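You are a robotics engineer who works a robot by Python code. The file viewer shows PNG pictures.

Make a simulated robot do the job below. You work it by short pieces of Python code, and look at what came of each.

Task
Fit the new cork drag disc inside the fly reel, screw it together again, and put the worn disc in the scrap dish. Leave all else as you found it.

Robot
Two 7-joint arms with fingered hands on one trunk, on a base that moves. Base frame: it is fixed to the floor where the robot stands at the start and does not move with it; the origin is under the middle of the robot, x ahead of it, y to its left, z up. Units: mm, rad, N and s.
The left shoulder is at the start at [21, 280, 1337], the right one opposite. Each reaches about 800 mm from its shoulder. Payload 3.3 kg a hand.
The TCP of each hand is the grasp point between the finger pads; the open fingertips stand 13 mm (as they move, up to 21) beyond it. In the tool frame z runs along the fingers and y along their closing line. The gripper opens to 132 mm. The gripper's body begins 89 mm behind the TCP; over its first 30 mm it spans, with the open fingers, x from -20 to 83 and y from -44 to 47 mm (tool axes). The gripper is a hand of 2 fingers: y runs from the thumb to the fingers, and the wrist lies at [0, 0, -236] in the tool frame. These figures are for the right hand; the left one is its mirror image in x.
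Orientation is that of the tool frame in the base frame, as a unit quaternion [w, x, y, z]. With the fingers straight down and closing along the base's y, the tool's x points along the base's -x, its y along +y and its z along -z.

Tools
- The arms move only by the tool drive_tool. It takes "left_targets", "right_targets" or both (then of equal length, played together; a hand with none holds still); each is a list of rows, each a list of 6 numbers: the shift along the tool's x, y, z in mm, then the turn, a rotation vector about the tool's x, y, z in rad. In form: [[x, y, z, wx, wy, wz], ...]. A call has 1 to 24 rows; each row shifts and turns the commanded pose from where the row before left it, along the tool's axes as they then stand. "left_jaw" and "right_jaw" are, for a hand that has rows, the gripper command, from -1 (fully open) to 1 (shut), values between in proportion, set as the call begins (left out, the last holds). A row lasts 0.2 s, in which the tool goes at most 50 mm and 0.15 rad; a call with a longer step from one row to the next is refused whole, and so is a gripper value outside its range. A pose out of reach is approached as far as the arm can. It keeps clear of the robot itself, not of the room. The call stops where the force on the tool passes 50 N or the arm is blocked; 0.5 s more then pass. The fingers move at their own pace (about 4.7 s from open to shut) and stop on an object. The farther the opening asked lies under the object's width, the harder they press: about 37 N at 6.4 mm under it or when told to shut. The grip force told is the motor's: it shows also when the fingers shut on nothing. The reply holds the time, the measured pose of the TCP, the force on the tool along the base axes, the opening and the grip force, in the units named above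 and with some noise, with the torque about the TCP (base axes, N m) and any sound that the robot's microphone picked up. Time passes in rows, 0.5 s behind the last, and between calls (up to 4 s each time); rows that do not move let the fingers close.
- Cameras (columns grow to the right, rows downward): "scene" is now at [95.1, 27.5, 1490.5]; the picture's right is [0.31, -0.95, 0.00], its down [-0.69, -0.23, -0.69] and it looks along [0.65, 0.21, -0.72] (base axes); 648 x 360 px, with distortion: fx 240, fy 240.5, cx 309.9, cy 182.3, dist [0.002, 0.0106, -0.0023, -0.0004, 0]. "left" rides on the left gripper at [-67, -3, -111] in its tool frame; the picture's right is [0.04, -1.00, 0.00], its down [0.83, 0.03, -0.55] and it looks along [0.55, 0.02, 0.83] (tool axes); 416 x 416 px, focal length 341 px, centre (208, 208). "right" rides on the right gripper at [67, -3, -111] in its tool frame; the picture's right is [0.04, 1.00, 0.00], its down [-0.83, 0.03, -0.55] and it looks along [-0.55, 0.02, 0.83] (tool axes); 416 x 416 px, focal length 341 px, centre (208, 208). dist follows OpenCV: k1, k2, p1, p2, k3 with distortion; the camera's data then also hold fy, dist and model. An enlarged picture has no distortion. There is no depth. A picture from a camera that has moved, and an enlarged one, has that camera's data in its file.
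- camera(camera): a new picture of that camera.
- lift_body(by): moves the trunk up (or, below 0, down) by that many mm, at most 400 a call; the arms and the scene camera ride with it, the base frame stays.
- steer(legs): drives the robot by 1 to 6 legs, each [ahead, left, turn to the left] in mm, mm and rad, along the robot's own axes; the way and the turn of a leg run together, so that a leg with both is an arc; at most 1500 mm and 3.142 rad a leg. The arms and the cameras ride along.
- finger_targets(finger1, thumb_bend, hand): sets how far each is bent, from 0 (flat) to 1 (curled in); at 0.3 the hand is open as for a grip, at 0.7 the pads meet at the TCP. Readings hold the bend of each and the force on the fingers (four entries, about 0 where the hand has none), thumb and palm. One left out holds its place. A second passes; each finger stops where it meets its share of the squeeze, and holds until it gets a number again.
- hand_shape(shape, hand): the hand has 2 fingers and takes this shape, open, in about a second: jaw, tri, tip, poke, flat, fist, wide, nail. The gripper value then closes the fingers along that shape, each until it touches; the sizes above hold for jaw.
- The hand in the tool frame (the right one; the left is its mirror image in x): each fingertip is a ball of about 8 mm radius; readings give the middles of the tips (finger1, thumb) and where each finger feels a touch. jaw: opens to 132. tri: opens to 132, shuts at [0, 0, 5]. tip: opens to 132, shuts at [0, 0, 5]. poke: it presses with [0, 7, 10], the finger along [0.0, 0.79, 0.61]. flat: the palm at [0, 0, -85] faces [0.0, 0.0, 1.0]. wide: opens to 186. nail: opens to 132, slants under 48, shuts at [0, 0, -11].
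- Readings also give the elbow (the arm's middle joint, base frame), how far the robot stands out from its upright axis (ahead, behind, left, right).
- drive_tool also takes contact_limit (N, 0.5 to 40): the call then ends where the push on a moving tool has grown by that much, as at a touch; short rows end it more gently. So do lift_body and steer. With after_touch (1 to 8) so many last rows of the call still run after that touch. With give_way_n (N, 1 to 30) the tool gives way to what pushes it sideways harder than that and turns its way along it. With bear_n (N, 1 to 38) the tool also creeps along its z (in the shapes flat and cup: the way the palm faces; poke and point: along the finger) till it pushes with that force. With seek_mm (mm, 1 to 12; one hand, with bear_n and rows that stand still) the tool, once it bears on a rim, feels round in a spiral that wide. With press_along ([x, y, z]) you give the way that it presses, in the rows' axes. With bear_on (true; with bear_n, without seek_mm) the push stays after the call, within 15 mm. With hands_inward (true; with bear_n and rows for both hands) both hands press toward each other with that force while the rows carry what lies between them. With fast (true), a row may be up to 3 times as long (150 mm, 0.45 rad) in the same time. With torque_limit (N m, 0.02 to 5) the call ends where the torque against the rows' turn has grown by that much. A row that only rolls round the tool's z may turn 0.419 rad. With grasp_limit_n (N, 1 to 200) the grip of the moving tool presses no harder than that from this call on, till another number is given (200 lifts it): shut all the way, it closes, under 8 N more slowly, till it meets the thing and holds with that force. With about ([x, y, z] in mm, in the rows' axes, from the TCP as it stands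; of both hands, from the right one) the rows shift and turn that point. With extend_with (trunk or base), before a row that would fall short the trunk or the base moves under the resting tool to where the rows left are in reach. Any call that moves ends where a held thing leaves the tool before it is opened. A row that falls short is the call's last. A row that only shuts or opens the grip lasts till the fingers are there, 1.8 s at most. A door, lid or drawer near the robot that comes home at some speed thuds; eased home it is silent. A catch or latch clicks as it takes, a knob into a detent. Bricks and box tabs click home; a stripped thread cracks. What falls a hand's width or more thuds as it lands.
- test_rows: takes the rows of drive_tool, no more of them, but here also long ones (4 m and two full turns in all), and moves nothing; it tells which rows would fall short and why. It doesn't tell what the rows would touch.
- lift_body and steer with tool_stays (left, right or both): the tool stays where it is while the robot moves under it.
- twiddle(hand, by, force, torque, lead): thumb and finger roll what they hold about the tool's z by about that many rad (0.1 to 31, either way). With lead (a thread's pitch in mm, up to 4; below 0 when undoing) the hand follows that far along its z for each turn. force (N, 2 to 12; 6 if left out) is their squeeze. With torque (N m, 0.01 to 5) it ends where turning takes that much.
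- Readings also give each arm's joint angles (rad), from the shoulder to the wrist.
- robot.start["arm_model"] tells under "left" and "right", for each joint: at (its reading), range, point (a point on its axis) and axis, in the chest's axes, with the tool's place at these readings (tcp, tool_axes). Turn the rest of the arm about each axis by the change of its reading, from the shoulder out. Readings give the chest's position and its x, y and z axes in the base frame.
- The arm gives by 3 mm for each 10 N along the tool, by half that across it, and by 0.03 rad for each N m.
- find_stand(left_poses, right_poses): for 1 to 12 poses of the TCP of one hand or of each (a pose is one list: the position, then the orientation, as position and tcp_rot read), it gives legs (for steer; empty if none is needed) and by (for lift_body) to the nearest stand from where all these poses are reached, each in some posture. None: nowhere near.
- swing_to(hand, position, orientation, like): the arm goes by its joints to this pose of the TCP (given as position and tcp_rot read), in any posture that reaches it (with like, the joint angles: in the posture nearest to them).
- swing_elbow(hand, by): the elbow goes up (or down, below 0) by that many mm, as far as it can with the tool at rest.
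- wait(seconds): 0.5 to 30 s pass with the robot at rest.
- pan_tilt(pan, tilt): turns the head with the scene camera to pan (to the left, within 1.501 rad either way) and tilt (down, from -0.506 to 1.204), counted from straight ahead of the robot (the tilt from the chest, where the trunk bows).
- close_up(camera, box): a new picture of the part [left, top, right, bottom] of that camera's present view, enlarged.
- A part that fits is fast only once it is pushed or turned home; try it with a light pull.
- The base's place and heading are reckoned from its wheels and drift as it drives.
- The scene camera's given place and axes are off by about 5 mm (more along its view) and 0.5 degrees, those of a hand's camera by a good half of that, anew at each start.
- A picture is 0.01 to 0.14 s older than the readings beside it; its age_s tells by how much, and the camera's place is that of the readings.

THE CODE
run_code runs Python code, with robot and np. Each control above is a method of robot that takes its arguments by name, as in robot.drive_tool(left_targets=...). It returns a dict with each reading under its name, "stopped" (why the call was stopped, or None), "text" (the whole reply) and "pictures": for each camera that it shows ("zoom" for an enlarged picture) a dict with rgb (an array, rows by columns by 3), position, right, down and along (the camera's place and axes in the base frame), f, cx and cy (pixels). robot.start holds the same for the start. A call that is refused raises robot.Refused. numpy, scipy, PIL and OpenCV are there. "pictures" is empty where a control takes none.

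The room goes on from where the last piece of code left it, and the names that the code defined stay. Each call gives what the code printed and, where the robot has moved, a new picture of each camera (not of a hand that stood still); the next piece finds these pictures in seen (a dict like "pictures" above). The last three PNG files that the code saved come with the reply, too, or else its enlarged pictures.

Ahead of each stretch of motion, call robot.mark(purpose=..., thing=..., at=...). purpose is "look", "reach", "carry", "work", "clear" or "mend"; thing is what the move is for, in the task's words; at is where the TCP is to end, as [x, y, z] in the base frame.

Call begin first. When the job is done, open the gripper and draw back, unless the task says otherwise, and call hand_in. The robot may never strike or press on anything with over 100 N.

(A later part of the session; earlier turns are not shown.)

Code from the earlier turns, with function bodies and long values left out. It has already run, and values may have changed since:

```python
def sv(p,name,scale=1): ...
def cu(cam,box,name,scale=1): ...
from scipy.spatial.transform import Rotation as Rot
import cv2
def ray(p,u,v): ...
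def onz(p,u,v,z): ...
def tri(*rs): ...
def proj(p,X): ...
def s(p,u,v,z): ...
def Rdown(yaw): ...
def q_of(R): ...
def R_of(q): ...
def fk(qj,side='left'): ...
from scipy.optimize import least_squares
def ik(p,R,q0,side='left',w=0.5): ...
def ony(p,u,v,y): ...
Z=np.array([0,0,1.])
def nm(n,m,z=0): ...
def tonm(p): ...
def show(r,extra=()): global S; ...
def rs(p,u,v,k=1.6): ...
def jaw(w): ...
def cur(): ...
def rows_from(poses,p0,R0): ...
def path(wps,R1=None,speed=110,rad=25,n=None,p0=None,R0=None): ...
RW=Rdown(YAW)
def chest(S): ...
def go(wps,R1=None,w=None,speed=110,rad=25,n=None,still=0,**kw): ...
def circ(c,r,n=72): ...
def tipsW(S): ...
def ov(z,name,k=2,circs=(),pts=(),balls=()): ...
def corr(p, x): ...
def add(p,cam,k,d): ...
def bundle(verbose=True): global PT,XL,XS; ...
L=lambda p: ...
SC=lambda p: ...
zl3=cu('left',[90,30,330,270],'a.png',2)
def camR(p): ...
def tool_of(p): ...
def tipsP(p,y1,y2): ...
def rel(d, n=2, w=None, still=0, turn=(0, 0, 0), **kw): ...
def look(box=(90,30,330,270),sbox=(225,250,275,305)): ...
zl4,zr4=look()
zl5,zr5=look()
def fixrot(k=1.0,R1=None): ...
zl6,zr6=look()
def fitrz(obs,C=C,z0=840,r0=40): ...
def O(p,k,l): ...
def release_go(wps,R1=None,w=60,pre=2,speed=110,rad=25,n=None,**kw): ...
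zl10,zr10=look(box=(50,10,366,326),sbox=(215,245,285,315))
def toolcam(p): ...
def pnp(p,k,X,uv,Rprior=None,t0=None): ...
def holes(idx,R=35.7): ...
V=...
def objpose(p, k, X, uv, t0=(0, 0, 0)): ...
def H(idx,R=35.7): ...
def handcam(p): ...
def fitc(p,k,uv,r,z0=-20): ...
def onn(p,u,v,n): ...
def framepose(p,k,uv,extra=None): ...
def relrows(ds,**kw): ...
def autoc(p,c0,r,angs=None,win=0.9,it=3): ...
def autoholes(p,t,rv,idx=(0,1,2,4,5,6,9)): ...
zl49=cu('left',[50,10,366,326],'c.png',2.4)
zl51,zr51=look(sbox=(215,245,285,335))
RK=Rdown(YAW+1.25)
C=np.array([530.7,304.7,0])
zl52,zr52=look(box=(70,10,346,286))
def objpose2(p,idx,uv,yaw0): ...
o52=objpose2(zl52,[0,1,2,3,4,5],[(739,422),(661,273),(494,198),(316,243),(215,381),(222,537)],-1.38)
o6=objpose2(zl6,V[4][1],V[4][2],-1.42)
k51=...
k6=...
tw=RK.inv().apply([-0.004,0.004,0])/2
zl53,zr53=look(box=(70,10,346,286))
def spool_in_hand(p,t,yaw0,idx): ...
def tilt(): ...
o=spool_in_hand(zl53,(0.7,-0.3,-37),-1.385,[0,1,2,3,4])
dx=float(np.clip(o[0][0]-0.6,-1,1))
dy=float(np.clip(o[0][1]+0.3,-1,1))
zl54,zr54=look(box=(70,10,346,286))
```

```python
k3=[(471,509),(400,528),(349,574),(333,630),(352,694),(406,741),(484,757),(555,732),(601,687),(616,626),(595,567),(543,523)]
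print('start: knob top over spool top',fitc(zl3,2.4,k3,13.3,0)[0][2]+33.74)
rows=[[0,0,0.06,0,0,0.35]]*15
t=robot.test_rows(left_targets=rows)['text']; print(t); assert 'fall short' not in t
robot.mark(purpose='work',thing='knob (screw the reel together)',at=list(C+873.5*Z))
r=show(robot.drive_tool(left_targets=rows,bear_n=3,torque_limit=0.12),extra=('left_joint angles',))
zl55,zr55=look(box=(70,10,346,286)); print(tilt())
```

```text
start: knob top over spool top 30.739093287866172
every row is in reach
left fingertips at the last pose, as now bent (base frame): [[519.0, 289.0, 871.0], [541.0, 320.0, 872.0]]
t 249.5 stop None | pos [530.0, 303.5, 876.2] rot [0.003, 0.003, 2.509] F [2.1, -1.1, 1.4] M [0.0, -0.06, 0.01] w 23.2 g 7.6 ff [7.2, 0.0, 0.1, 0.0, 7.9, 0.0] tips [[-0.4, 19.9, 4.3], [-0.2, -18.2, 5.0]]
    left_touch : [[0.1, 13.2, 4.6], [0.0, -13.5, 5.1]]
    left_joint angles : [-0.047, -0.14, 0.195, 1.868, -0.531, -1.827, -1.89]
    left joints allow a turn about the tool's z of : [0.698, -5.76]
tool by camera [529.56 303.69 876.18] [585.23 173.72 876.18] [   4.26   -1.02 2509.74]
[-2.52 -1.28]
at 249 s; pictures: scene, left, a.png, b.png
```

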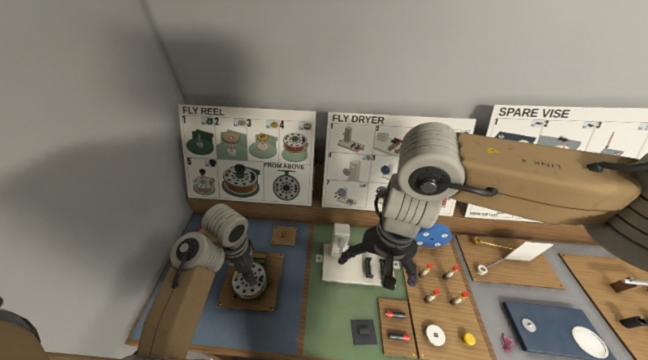

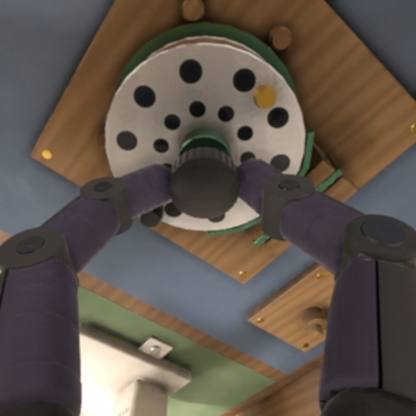

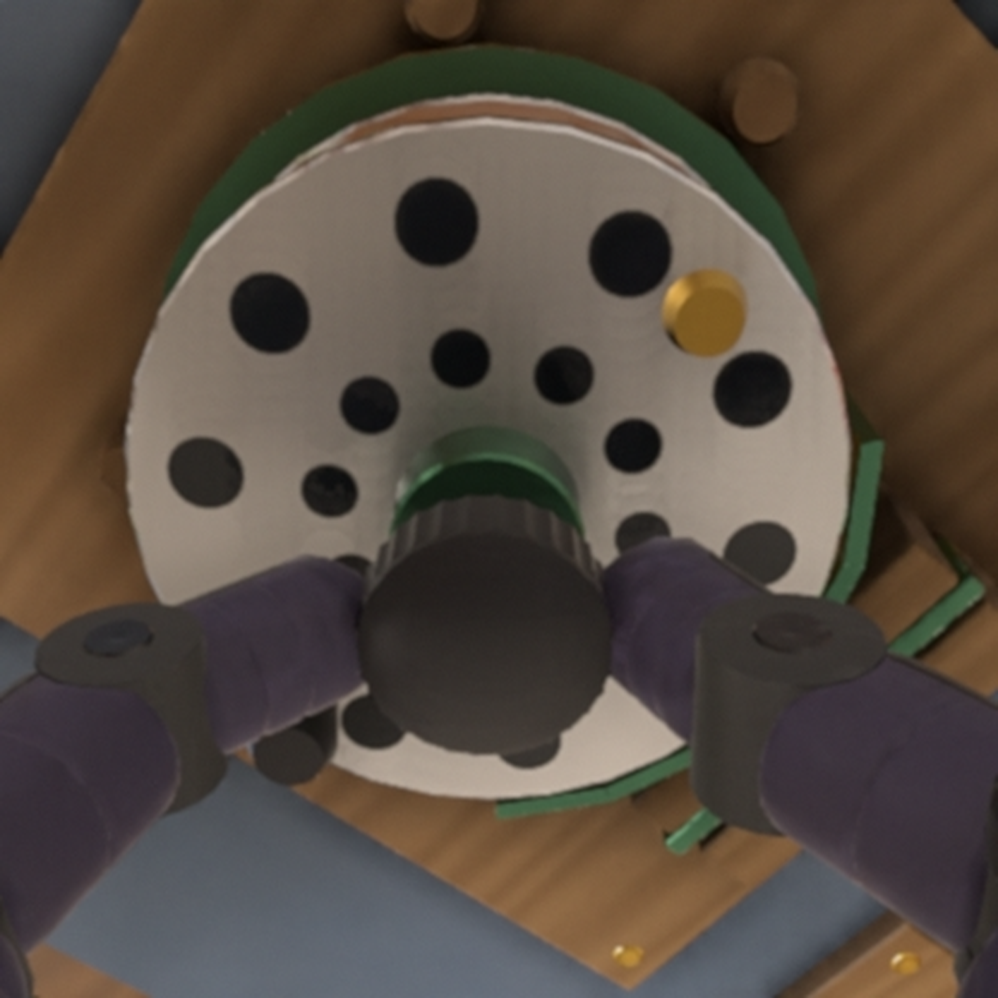

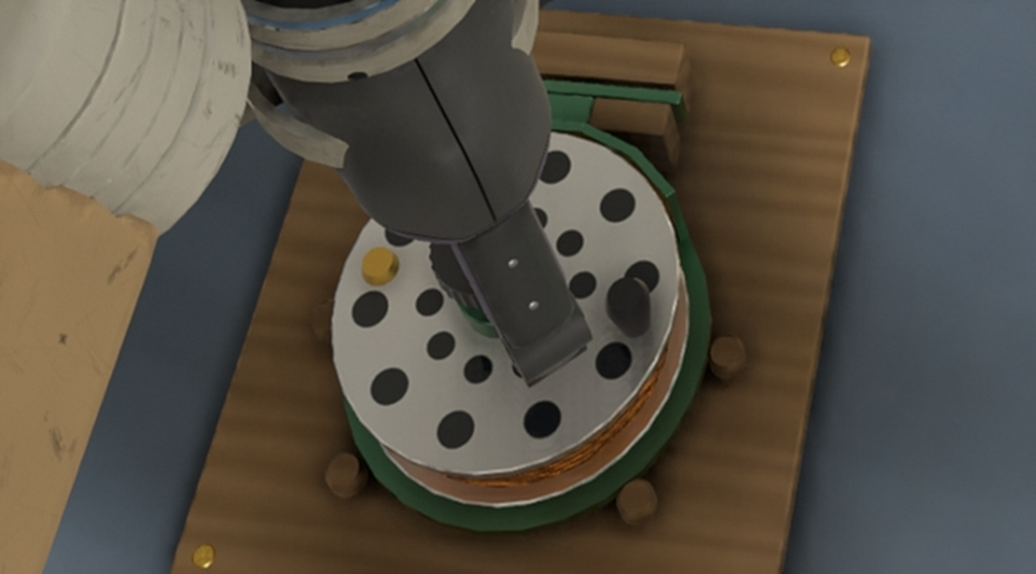

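```python
o=objpose2(zl55,[2,3,4,5,6],[(752,389),(630,253),(436,221),(269,312),(205,471)],-2.41); print(o)
sc=276/240
def kfit(p,uv): return fitc(p,2.4,uv,13.3,0)[0]
print(autoc(zl54,(0.4,-0.3,0.8),13.3,list(range(-50,51,4))+list(range(125,236,4))),autoc(zl55,(0.2,-0.3,0.9),13.3,list(range(-50,51,4))+list(range(125,236,4))))
r=show(robot.twiddle(hand='left',by=25,force=8,torque=0.15,lead=1.0),extra=('left_joint angles',))
zl56,zr56=look(box=(70,10,346,286)); print(tilt())
```

```text
(array([  1.07,  -0.24, -31.57]), array([-5.51, -8.63,  4.88]), np.float64(0.18594460588523035))
(array([ 1.6 , -0.56,  3.58]), 0.14019339928799734) (array([ 1.2 , -0.34,  3.4 ]), 0.10316743484808821)
t 307.9 stop None | pos [530.8, 306.0, 872.6] rot [0.005, -0.002, 2.145] F [0.1, -0.2, -0.4] M [-0.03, -0.04, 0.0] w 33.0 g 0.1 ff [0.0, 0.0, 0.0, 0.1, 0.0, 0.1] tips [[-0.1, 24.3, 6.0], [0.2, -25.0, 4.9]]
    left_mean force : [-0.66, -0.4, -0.36]
    left_joint angles : [-0.044, -0.136, 0.202, 1.85, -0.559, -1.815, -2.234]
    right_mean force : [-0.01, 0.23, 0.32]
    fingers rolled : 19.216
    strokes : 7
tool by camera [529.18 306.07 874.18] [585.39 176.12 874.18] [   5.38   -2.69 2143.03]
[-2.56  3.67]
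at 308 s; pictures: scene, left, a.png, b.png
```

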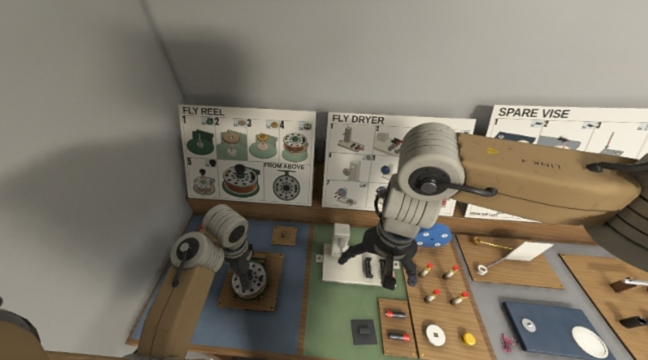

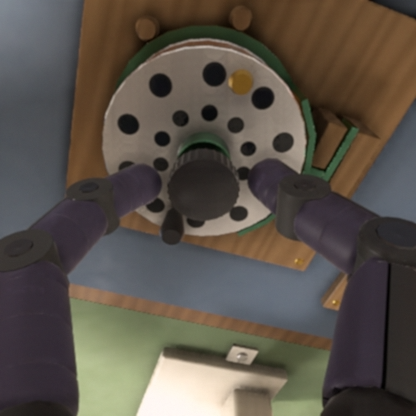

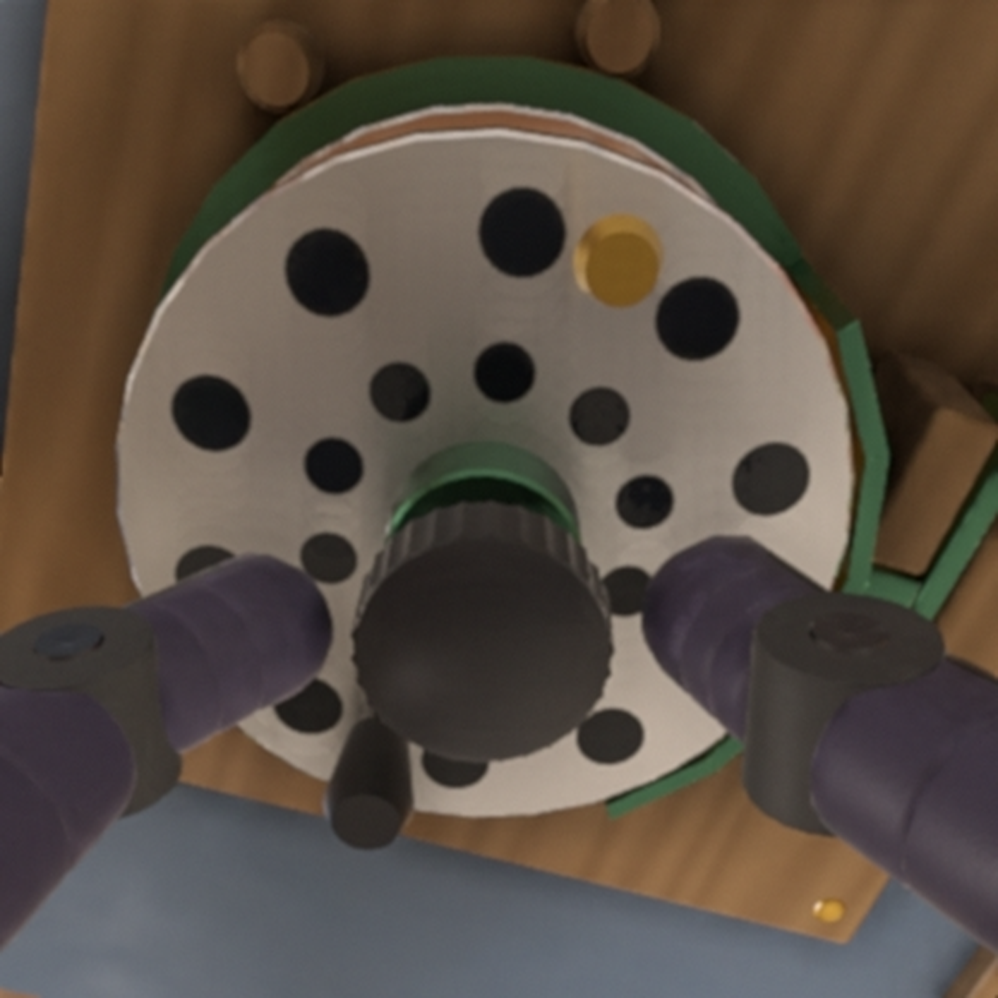

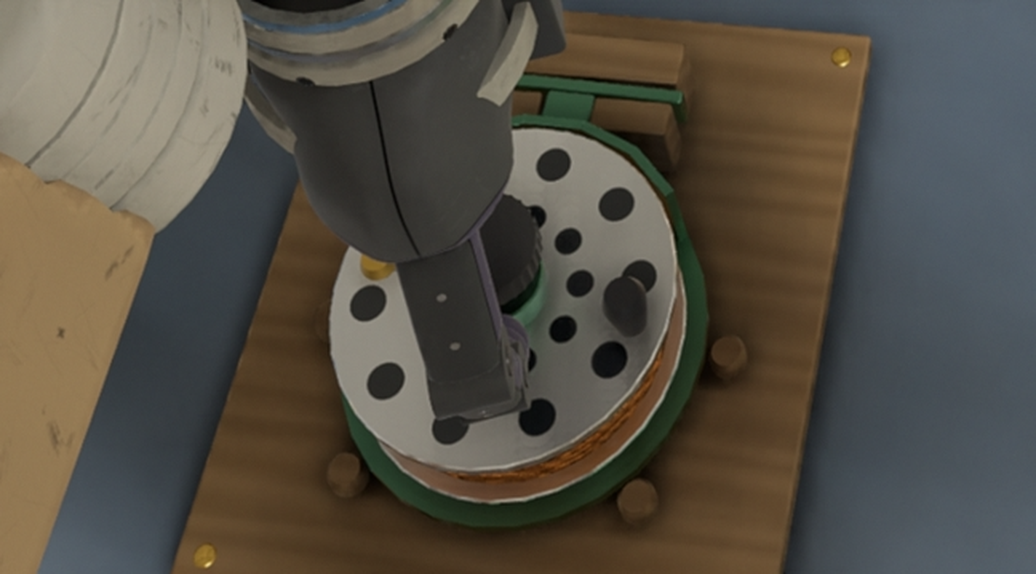

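```python
print(r['text'])
zl56b=cu('left',[90,30,330,270],'a.png',2.4); sv(zl3,'b.png',2.4)
o=objpose2(zl56,[1,2,3,4,5],[(771,478),(697,318),(522,231),(327,272),(210,412)],-2.05); print(o)
```

```text
t: 307.9
left_position: [530.8, 306.0, 872.6]
left_tcp_rot: [-0.001, 0.879, -0.478, -0.002]
left_ft_force: [0.1, -0.2, -0.4]
left_mean force: [-0.66, -0.4, -0.36]
left_moment: [-0.03, -0.04, 0.0]
left_grip_width: 33.0
left_grasp_force: 0.1
left_shape: tip
left_bend: [0.6, 0.6]
left_finger forces: [0.0, 0.0, 0.0, 0.1, 0.0, 0.1]
left_fingertips: [[-0.1, 24.3, 6.0], [0.2, -25.0, 4.9]]
left_joint angles: [-0.044, -0.136, 0.202, 1.85, -0.559, -1.815, -2.234]
left_elbow: [271.3, 283.8, 1080.3]
right_position: [576.6, -6.3, 1019.5]
right_tcp_rot: [-0.001, 0.0, 1.0, -0.001]
right_ft_force: [0.1, 0.5, 0.6]
right_mean force: [-0.01, 0.23, 0.32]
right_moment: [0.03, 0.03, 0.0]
right_grip_width: 132.0
right_grasp_force: 0.0
right_shape: jaw
right_bend: [0.3, 0.3]
right_finger forces: [0.0, 0.0, 0.0, 0.1, 0.0, 0.0]
right_fingertips: [[0.1, 73.6, 6.1], [-0.5, -73.7, 5.1]]
right_joint angles: [1.517, -0.042, -1.681, 1.494, -1.459, -0.049, 1.538]
right_elbow: [544.3, -205.4, 1353.5]
trunk travel left (down, up): [-653.0, 108.0]
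robot x, y, heading: [232.4, 37.8, 0.001]
stands out: [391.0, 284.0, 352.0, 333.0]
chest position: [238.9, 37.0, 1371.6]
chest axes: [[1.0, 0.0006, -0.0049], [-0.0006, 1.0, -0.0007], [0.0049, 0.0007, 1.0]]
head pan, tilt: [0.316, 0.806]
fingers rolled: 19.216
strokes: 7
(array([  0.49,   0.19, -27.92]), array([-1.68,  2.3 , -5.3 ]), np.float64(0.3047727444769193))
at 308 s; pictures: a.png, b.png
```

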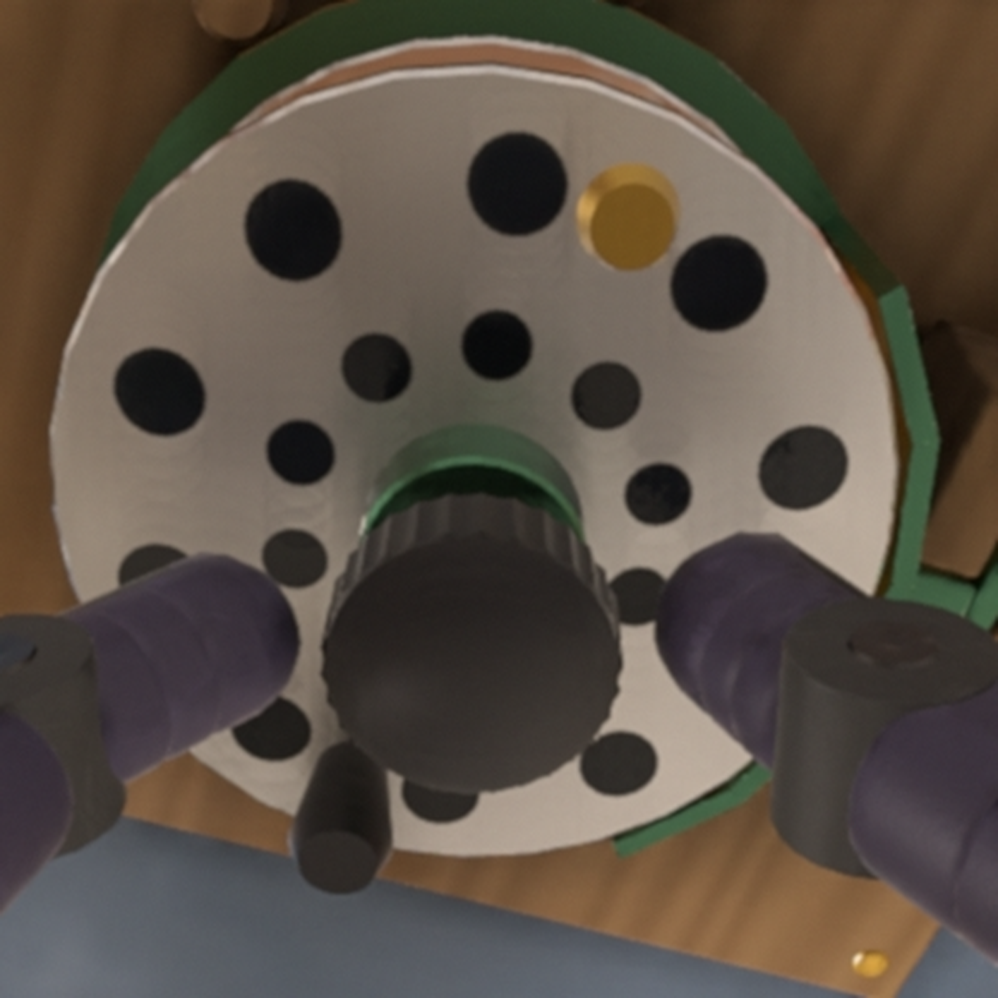

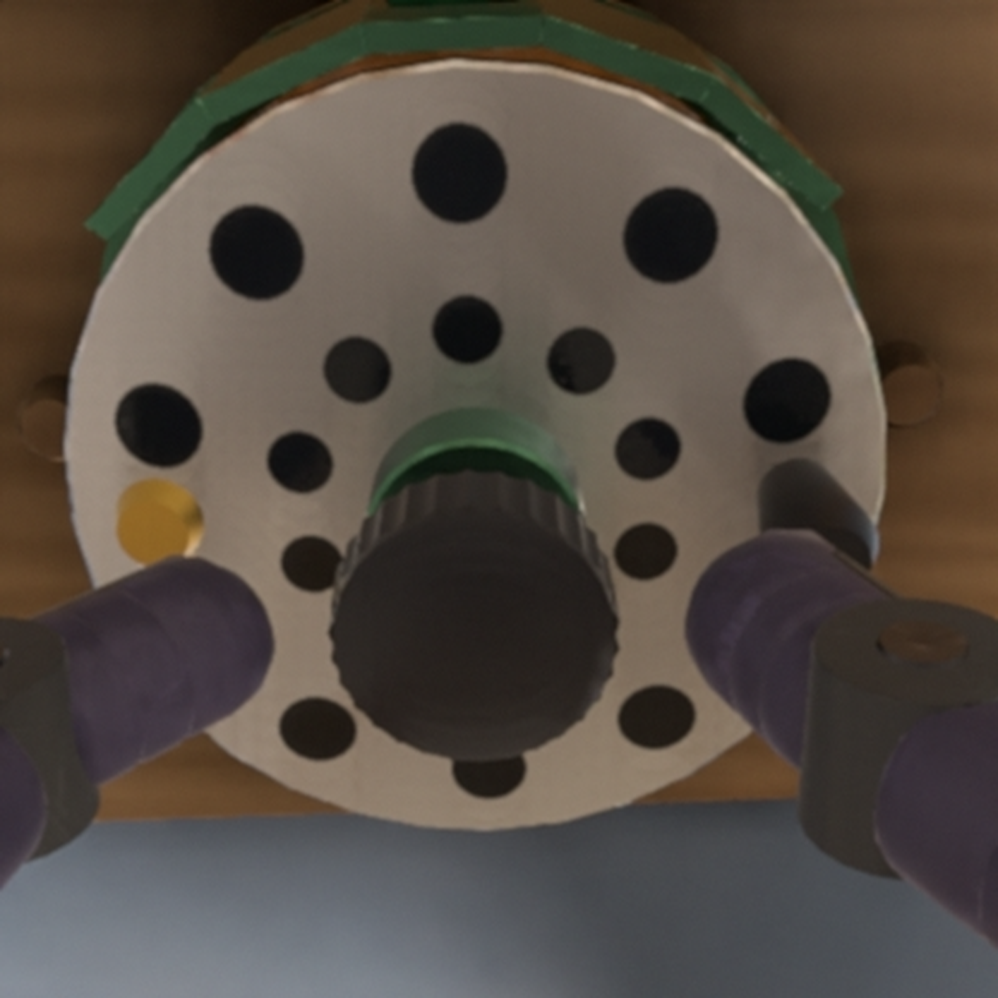

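```python
robot.mark(purpose='work',thing='knob (tighten)',at=list(C+872.5*Z))
r=show(robot.twiddle(hand='left',by=9,force=8,torque=0.15,lead=1.0),extra=('left_joint angles',))
zl57,zr57=look(); print(tilt())
```

```text
t 352.5 stop the twist at the wrist rose to the torque asked for | pos [533.8, 311.1, 873.0] rot [0.002, -0.006, -0.436] F [-0.2, -1.3, -0.1] M [-0.01, -0.03, 0.02] w 31.9 g 0.0 ff [0.0, 0.0, 0.0, 0.0, 2.1, 0.0] tips [[-0.6, 22.5, 5.4], [-0.7, -26.9, 4.9]]
    left_mean force : [-0.01, -1.08, -0.44]
    left_touch : [None, [1.1, -20.0, 5.0]]
    left_joint angles : [-0.007, 0.182, -0.354, 1.836, 0.719, -1.819, 0.792]
    right_mean force : [-0.07, 0.0, 0.26]
    fingers rolled : 4.782
    strokes : 7
tool by camera [533.17 311.03 871.5 ] [590.42 180.03 871.5 ] [   0.82   -3.36 -436.05]
[6.29 0.66]
at 352 s; pictures: scene, left, a.png, b.png
```

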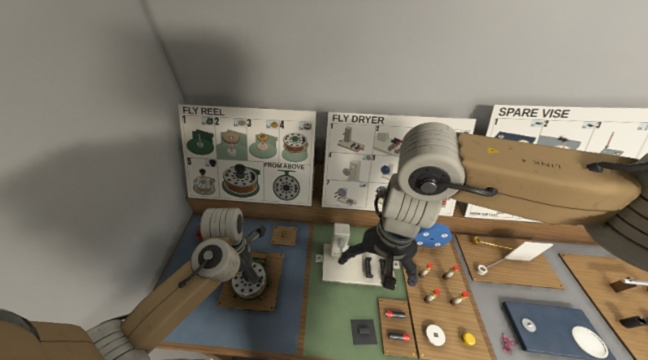

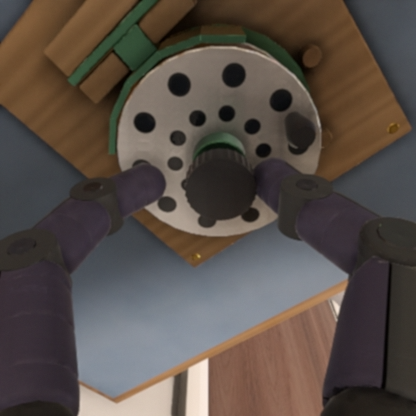

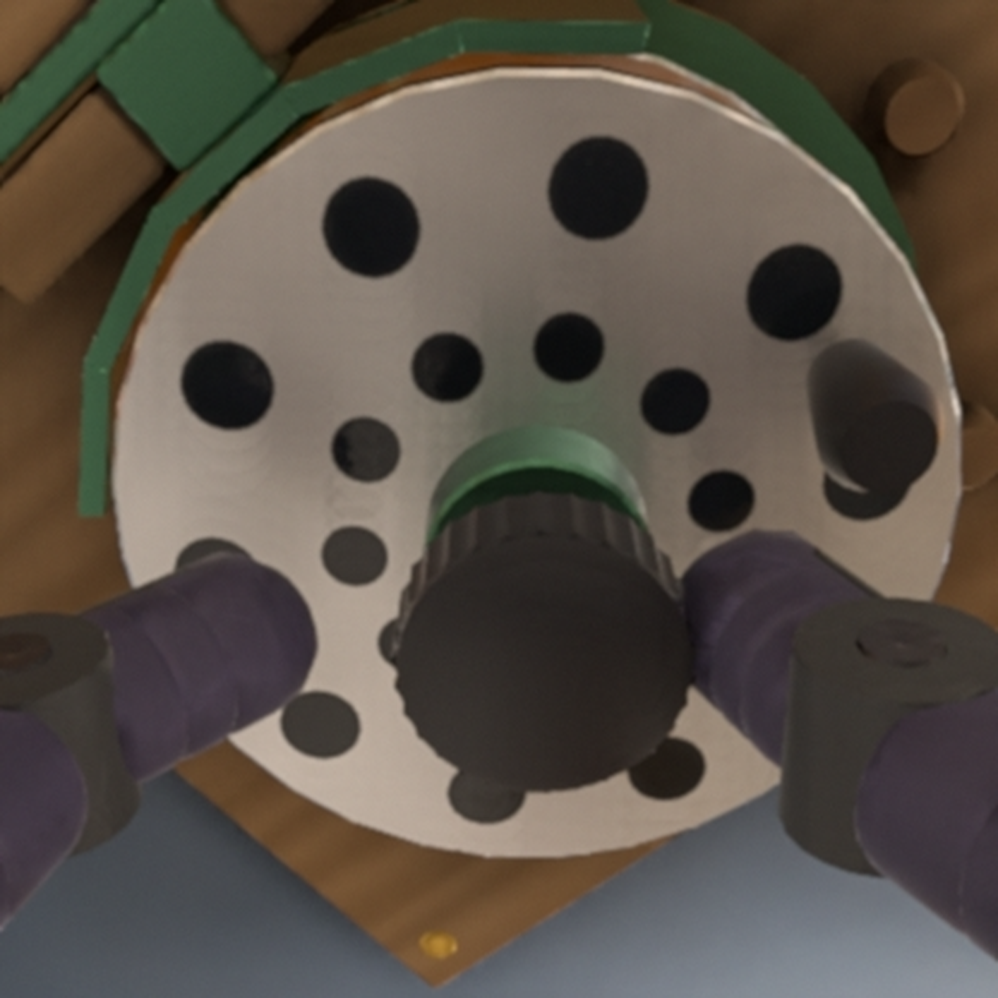

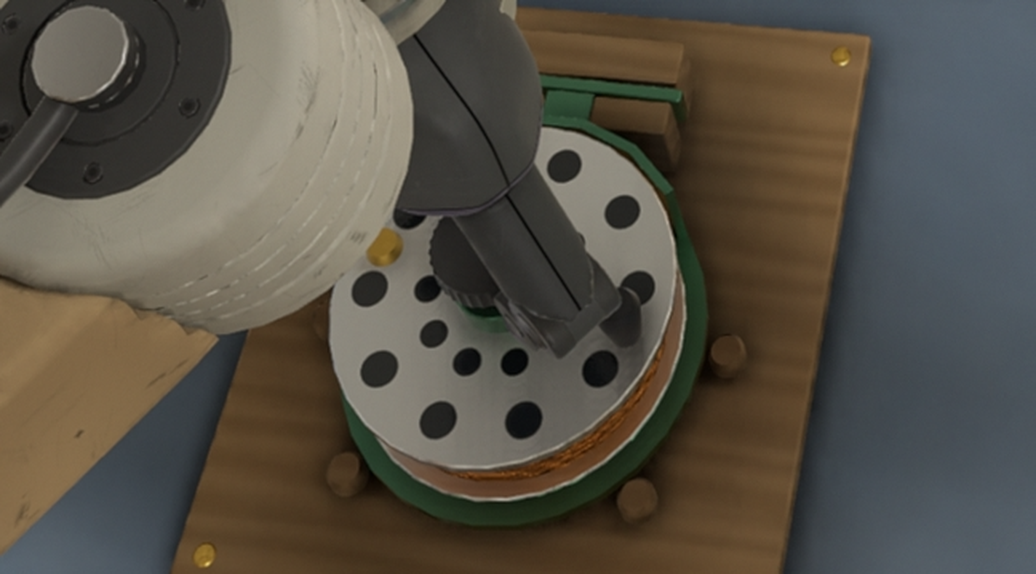

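```python
o57=objpose2(zl57,[8,9,0,1],[(795,292),(598,188),(370,226),(227,385)],0.42); print(o57)
o56=objpose2(zl56b,[1,2,3,4,5],[(803,466),(719,283),(517,183),(293,229),(159,391)],-2.05); print(o56)
o3=objpose2(zl3,V[1][1],V[1][2],0); print(o3)
o4=objpose2(zl4,V[2][1],V[2][2],0); o5=objpose2(zl5,V[3][1],V[3][2],0)
def ktop(p,o,uv_far):
    # height of the knob's far top edge, taken on the spool's axis
    q=handcam(p); ax=Rot.from_rotvec(np.r_[o[1][:2],0]/1000*0.5).apply([0,0,1])
    f=lambda h:[np.linalg.norm((onz(q,uv_far[0]/2.4,uv_far[1]/2.4,o[0][2]+h[0])-(o[0]+ax*h[0]))[:2])-13.2]
    return least_squares(f,[31]).x[0]
for n_,p,o,uv in [('start',zl3,o3,(482,759)),('1 turn',zl4,o4,(483,775)),('3 turns',zl5,o5,(490,763)),('before last',zl56b,o56,(478,791)),('now',zl57,o57,(545,790))]: print(n_,ktop(p,o,uv))
```

```text
(array([  0.12,  -6.59, -27.51]), array([-14.08, -12.82,  13.22]), np.float64(0.3771992654715781))
(array([  0.47,   0.16, -28.12]), array([-1.44, -4.37, -5.54]), np.float64(0.2421120240225469))
(array([  0.12,  -0.02, -33.62]), array([-0.49, -5.82, -8.6 ]), np.float64(0.30897200790141033))
start 30.859764304307753
1 turn 32.07029028656953
3 turns 33.79453195932042
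before last 31.32962062206214
now 30.33201218574212
at 352 s; pictures: none, as the robot has not moved
```

```python
robot.mark(purpose='work',thing='knob (check that it is tight)',at=list(C+872.5*Z))
r=show(robot.drive_tool(left_targets=[[0.1,-3.1,-0.3,0,0,0]]*2))
r=show(robot.drive_tool(left_targets=[[0.]*6]*2,left_jaw=1.0,grasp_limit_n=12))
za_=cu('left',[90,30,330,270],'c.png',2.4)
r=show(robot.drive_tool(left_targets=[[0,0,0,0,0,0.04]]*15,torque_limit=0.12))
zl58,zr58=look()
```

```text
t 353.4 stop None | pos [530.6, 306.2, 875.3] rot [0.002, -0.006, -0.436] F [0.0, -0.4, 0.6] M [0.01, -0.01, -0.01] w 29.8 g 0.2 ff [0.0, 0.0, 0.1, 0.0, 0.5, 0.0] tips [[-0.6, 22.5, 5.4], [-0.4, -22.0, 4.1]]
    left_touch : [None, [1.2, -14.2, 3.9]]
    left joints allow a turn about the tool's z of : [4.538, -2.443]
t 354.6 stop None | pos [530.7, 306.5, 875.0] rot [0.002, -0.006, -0.436] F [0.2, 0.9, -0.1] M [-0.01, -0.01, 0.02] w 23.2 g 11.8 ff [10.6, 0.0, 0.0, 0.0, 9.5, 0.0] tips [[0.3, 17.3, 5.3], [0.2, -21.2, 4.6]]
    left_mean force : [0.15, 0.3, 0.27]
    left_touch : [[-0.2, 12.4, 5.0], [1.3, -15.6, 4.1]]
    right_mean force : [0.03, -0.04, 0.12]
    left joints allow a turn about the tool's z of : [4.538, -2.443]
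t 355.9 stop stopped in row 4 (left hand): the torque grew by the amount asked; the commanded pose is now the measured one | pos [530.4, 306.1, 875.2] rot [0.0, -0.004, -0.534] F [-1.3, 2.1, -0.2] M [0.05, 0.03, 0.1] w 23.1 g 11.9 ff [11.7, 0.0, 0.1, 0.1, 9.3, 0.1] tips [[0.3, 17.3, 5.3], [0.0, -19.2, 3.6]]
    left_touch : [[-1.0, 12.1, 5.5], [-1.1, -15.4, 3.7]]
    left joints allow a turn about the tool's z of : [4.363, -2.618]
    stopped in row 4 (left hand) : the torque grew by the amount asked; the commanded pose is now the measured one
tool by camera [530.62 305.58 872.82] [586.68 175.32 872.82] [  -0.16   -4.52 -531.18]
at 356 s; pictures: scene, left, c.png, a.png, b.png
```

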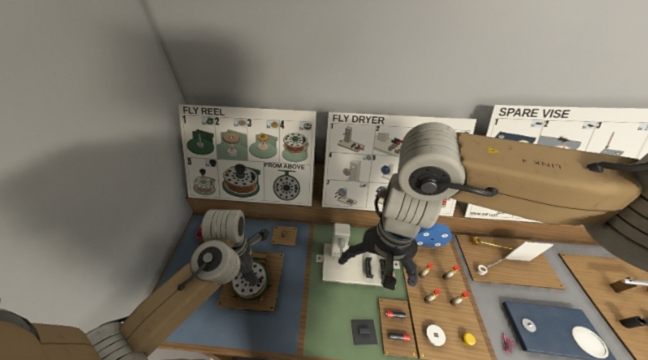

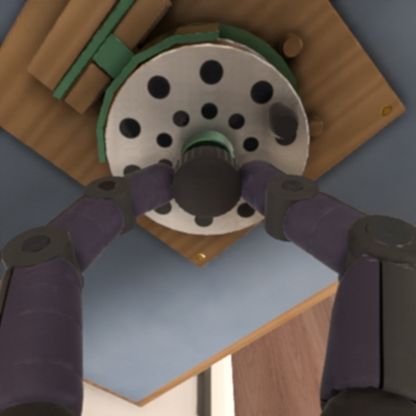

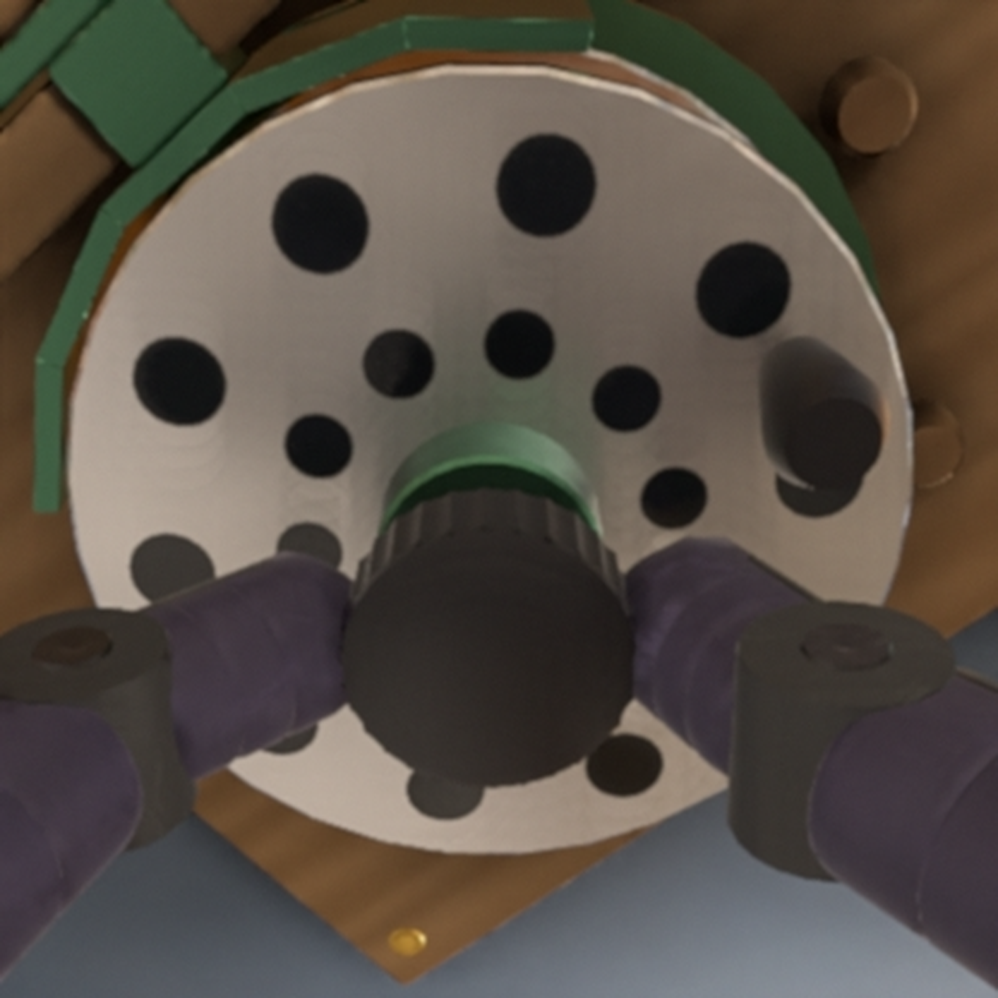

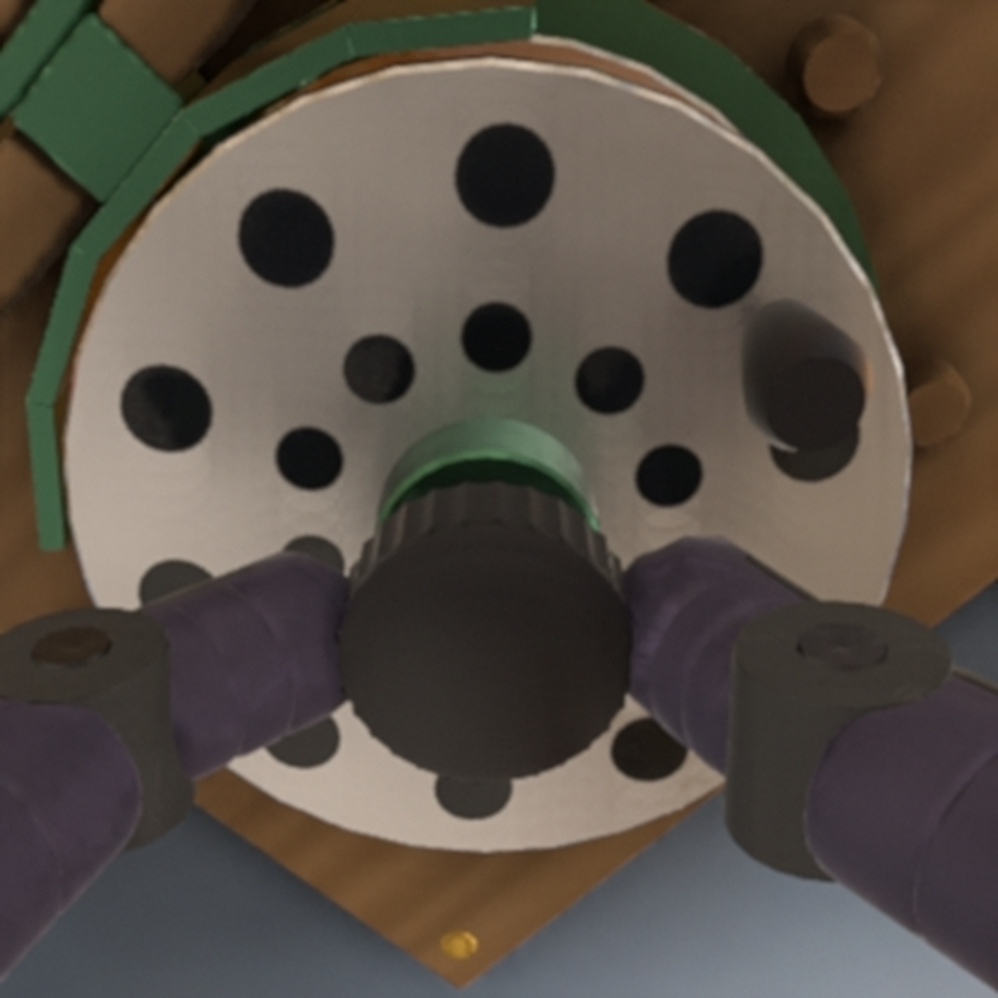

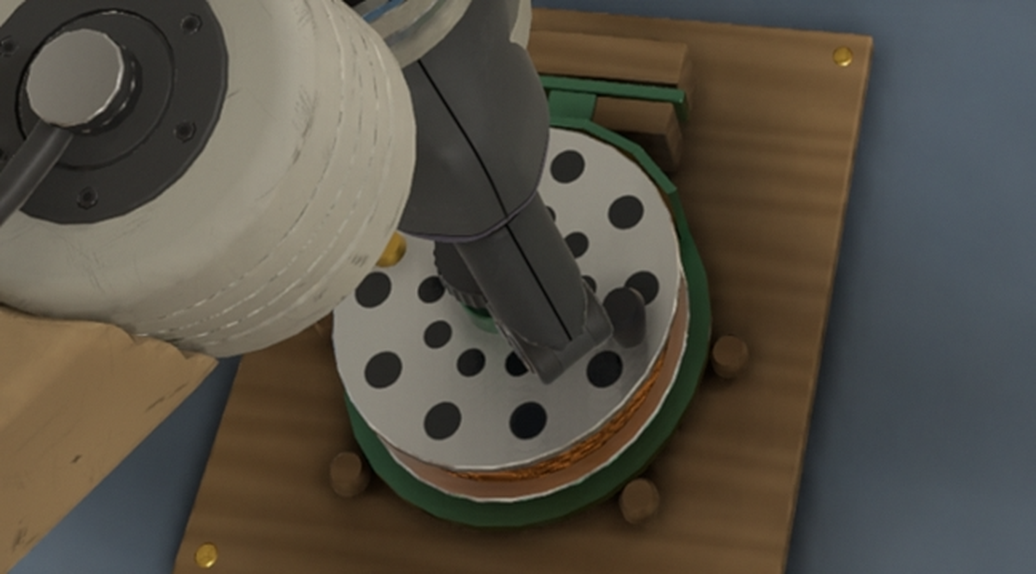

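```python
E=nm(590,330,928)
robot.mark(purpose='clear',thing='fly reel',at=list(E))
show(robot.drive_tool(left_targets=[[0.]*6],left_jaw=jaw(36)))
p,_=cur()
r=go([np.r_[p[:2],922],E],RW,w=132,rad=14,n=10)
zf1=cu('scene',[180,205,320,345],'a.png',1.6)
zf2=cu('scene',[225,250,275,305],'b.png',1.6)
zf3=cu('scene',[300,190,648,360],'c.png',1.6)
```

```text
t 356.8 stop None | pos [531.0, 306.1, 875.1] rot [-0.002, -0.004, -0.534] F [0.7, 0.0, -0.6] M [0.0, 0.03, -0.01] w 36.7 g 0.0 ff [0.1, 0.0, 0.0, 0.1, 0.0, 0.0] tips [[0.6, 26.2, 4.8], [0.1, -27.0, 3.9]]
    left_mean force : [-0.97, 1.06, -0.15]
    right_mean force : [0.15, -0.06, 0.19]
    left joints allow a turn about the tool's z of : [4.363, -2.618]
t 359.4 stop None | pos [498.7, 457.8, 926.1] rot [0.004, -0.006, 0.224] F [0.0, -0.1, 0.5] M [-0.01, -0.02, 0.03] w 131.8 g 0.0 ff [0.0, 0.0, 0.0, 0.0, 0.0, 0.0] tips [[0.3, 73.9, 5.2], [-0.4, -74.0, 5.4]]
    left_joint angles : [-0.098, 0.215, 0.223, 2.012, 0.557, -2.011, 1.079]
    left joints allow a turn about the tool's z of : [4.363, -1.92]
at 359 s; pictures: scene, left, a.png, b.png, c.png
```

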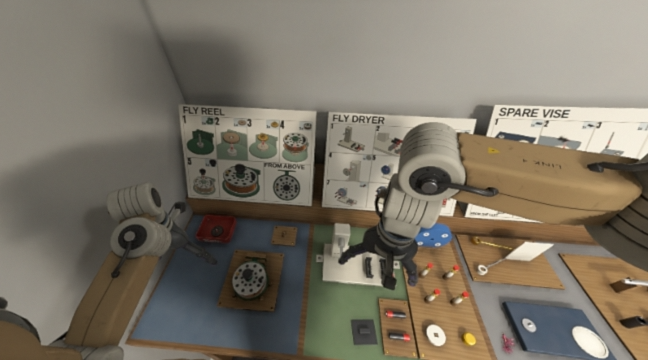

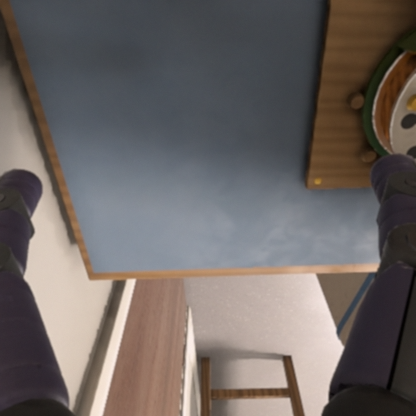

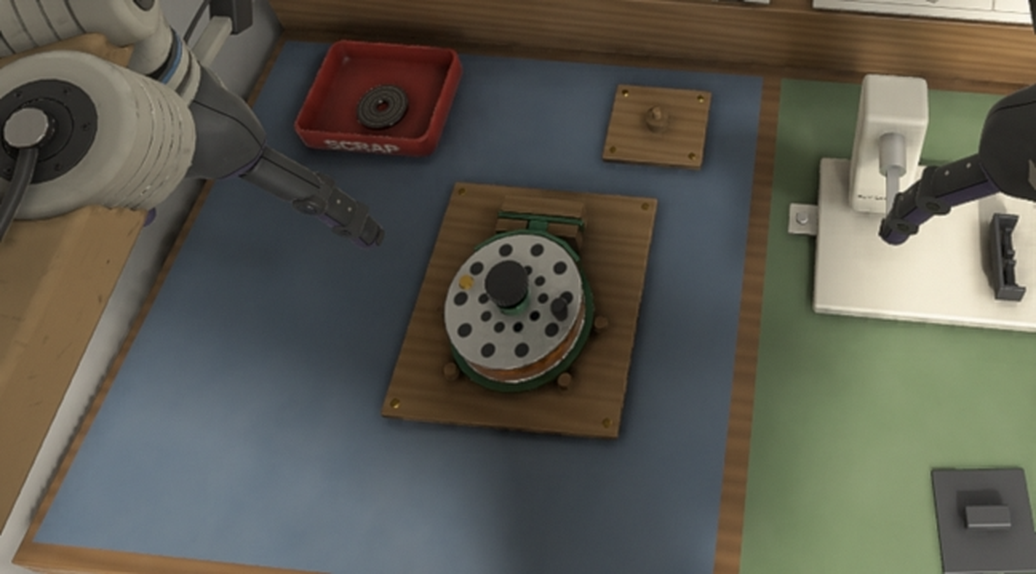

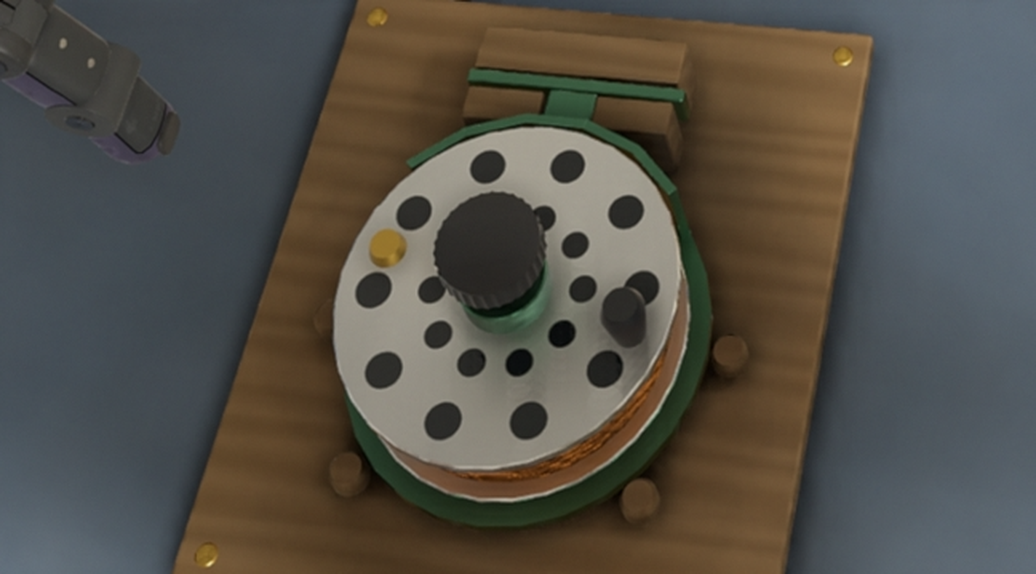

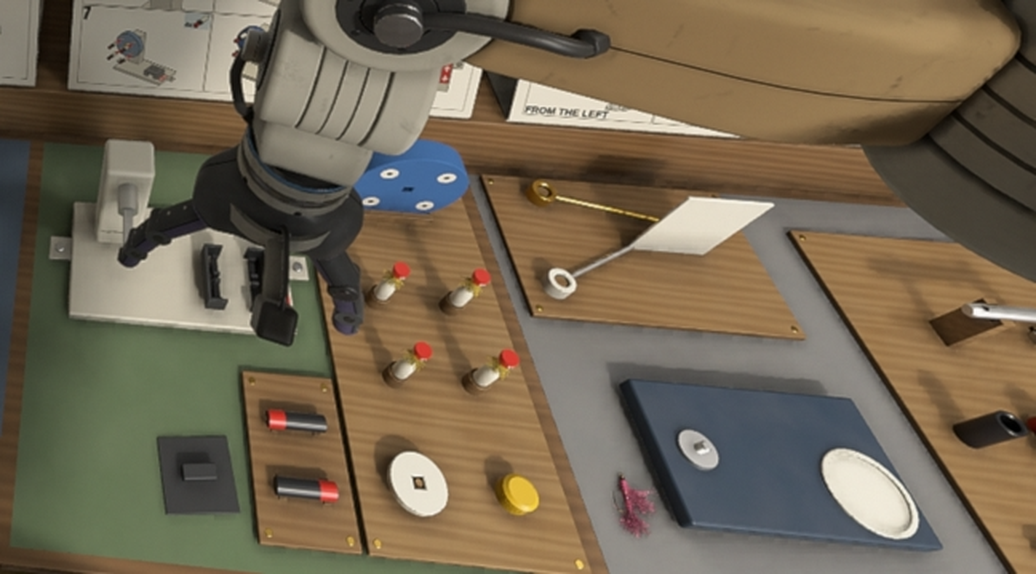

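Request:
hand_in()

```text
Handed in.
```

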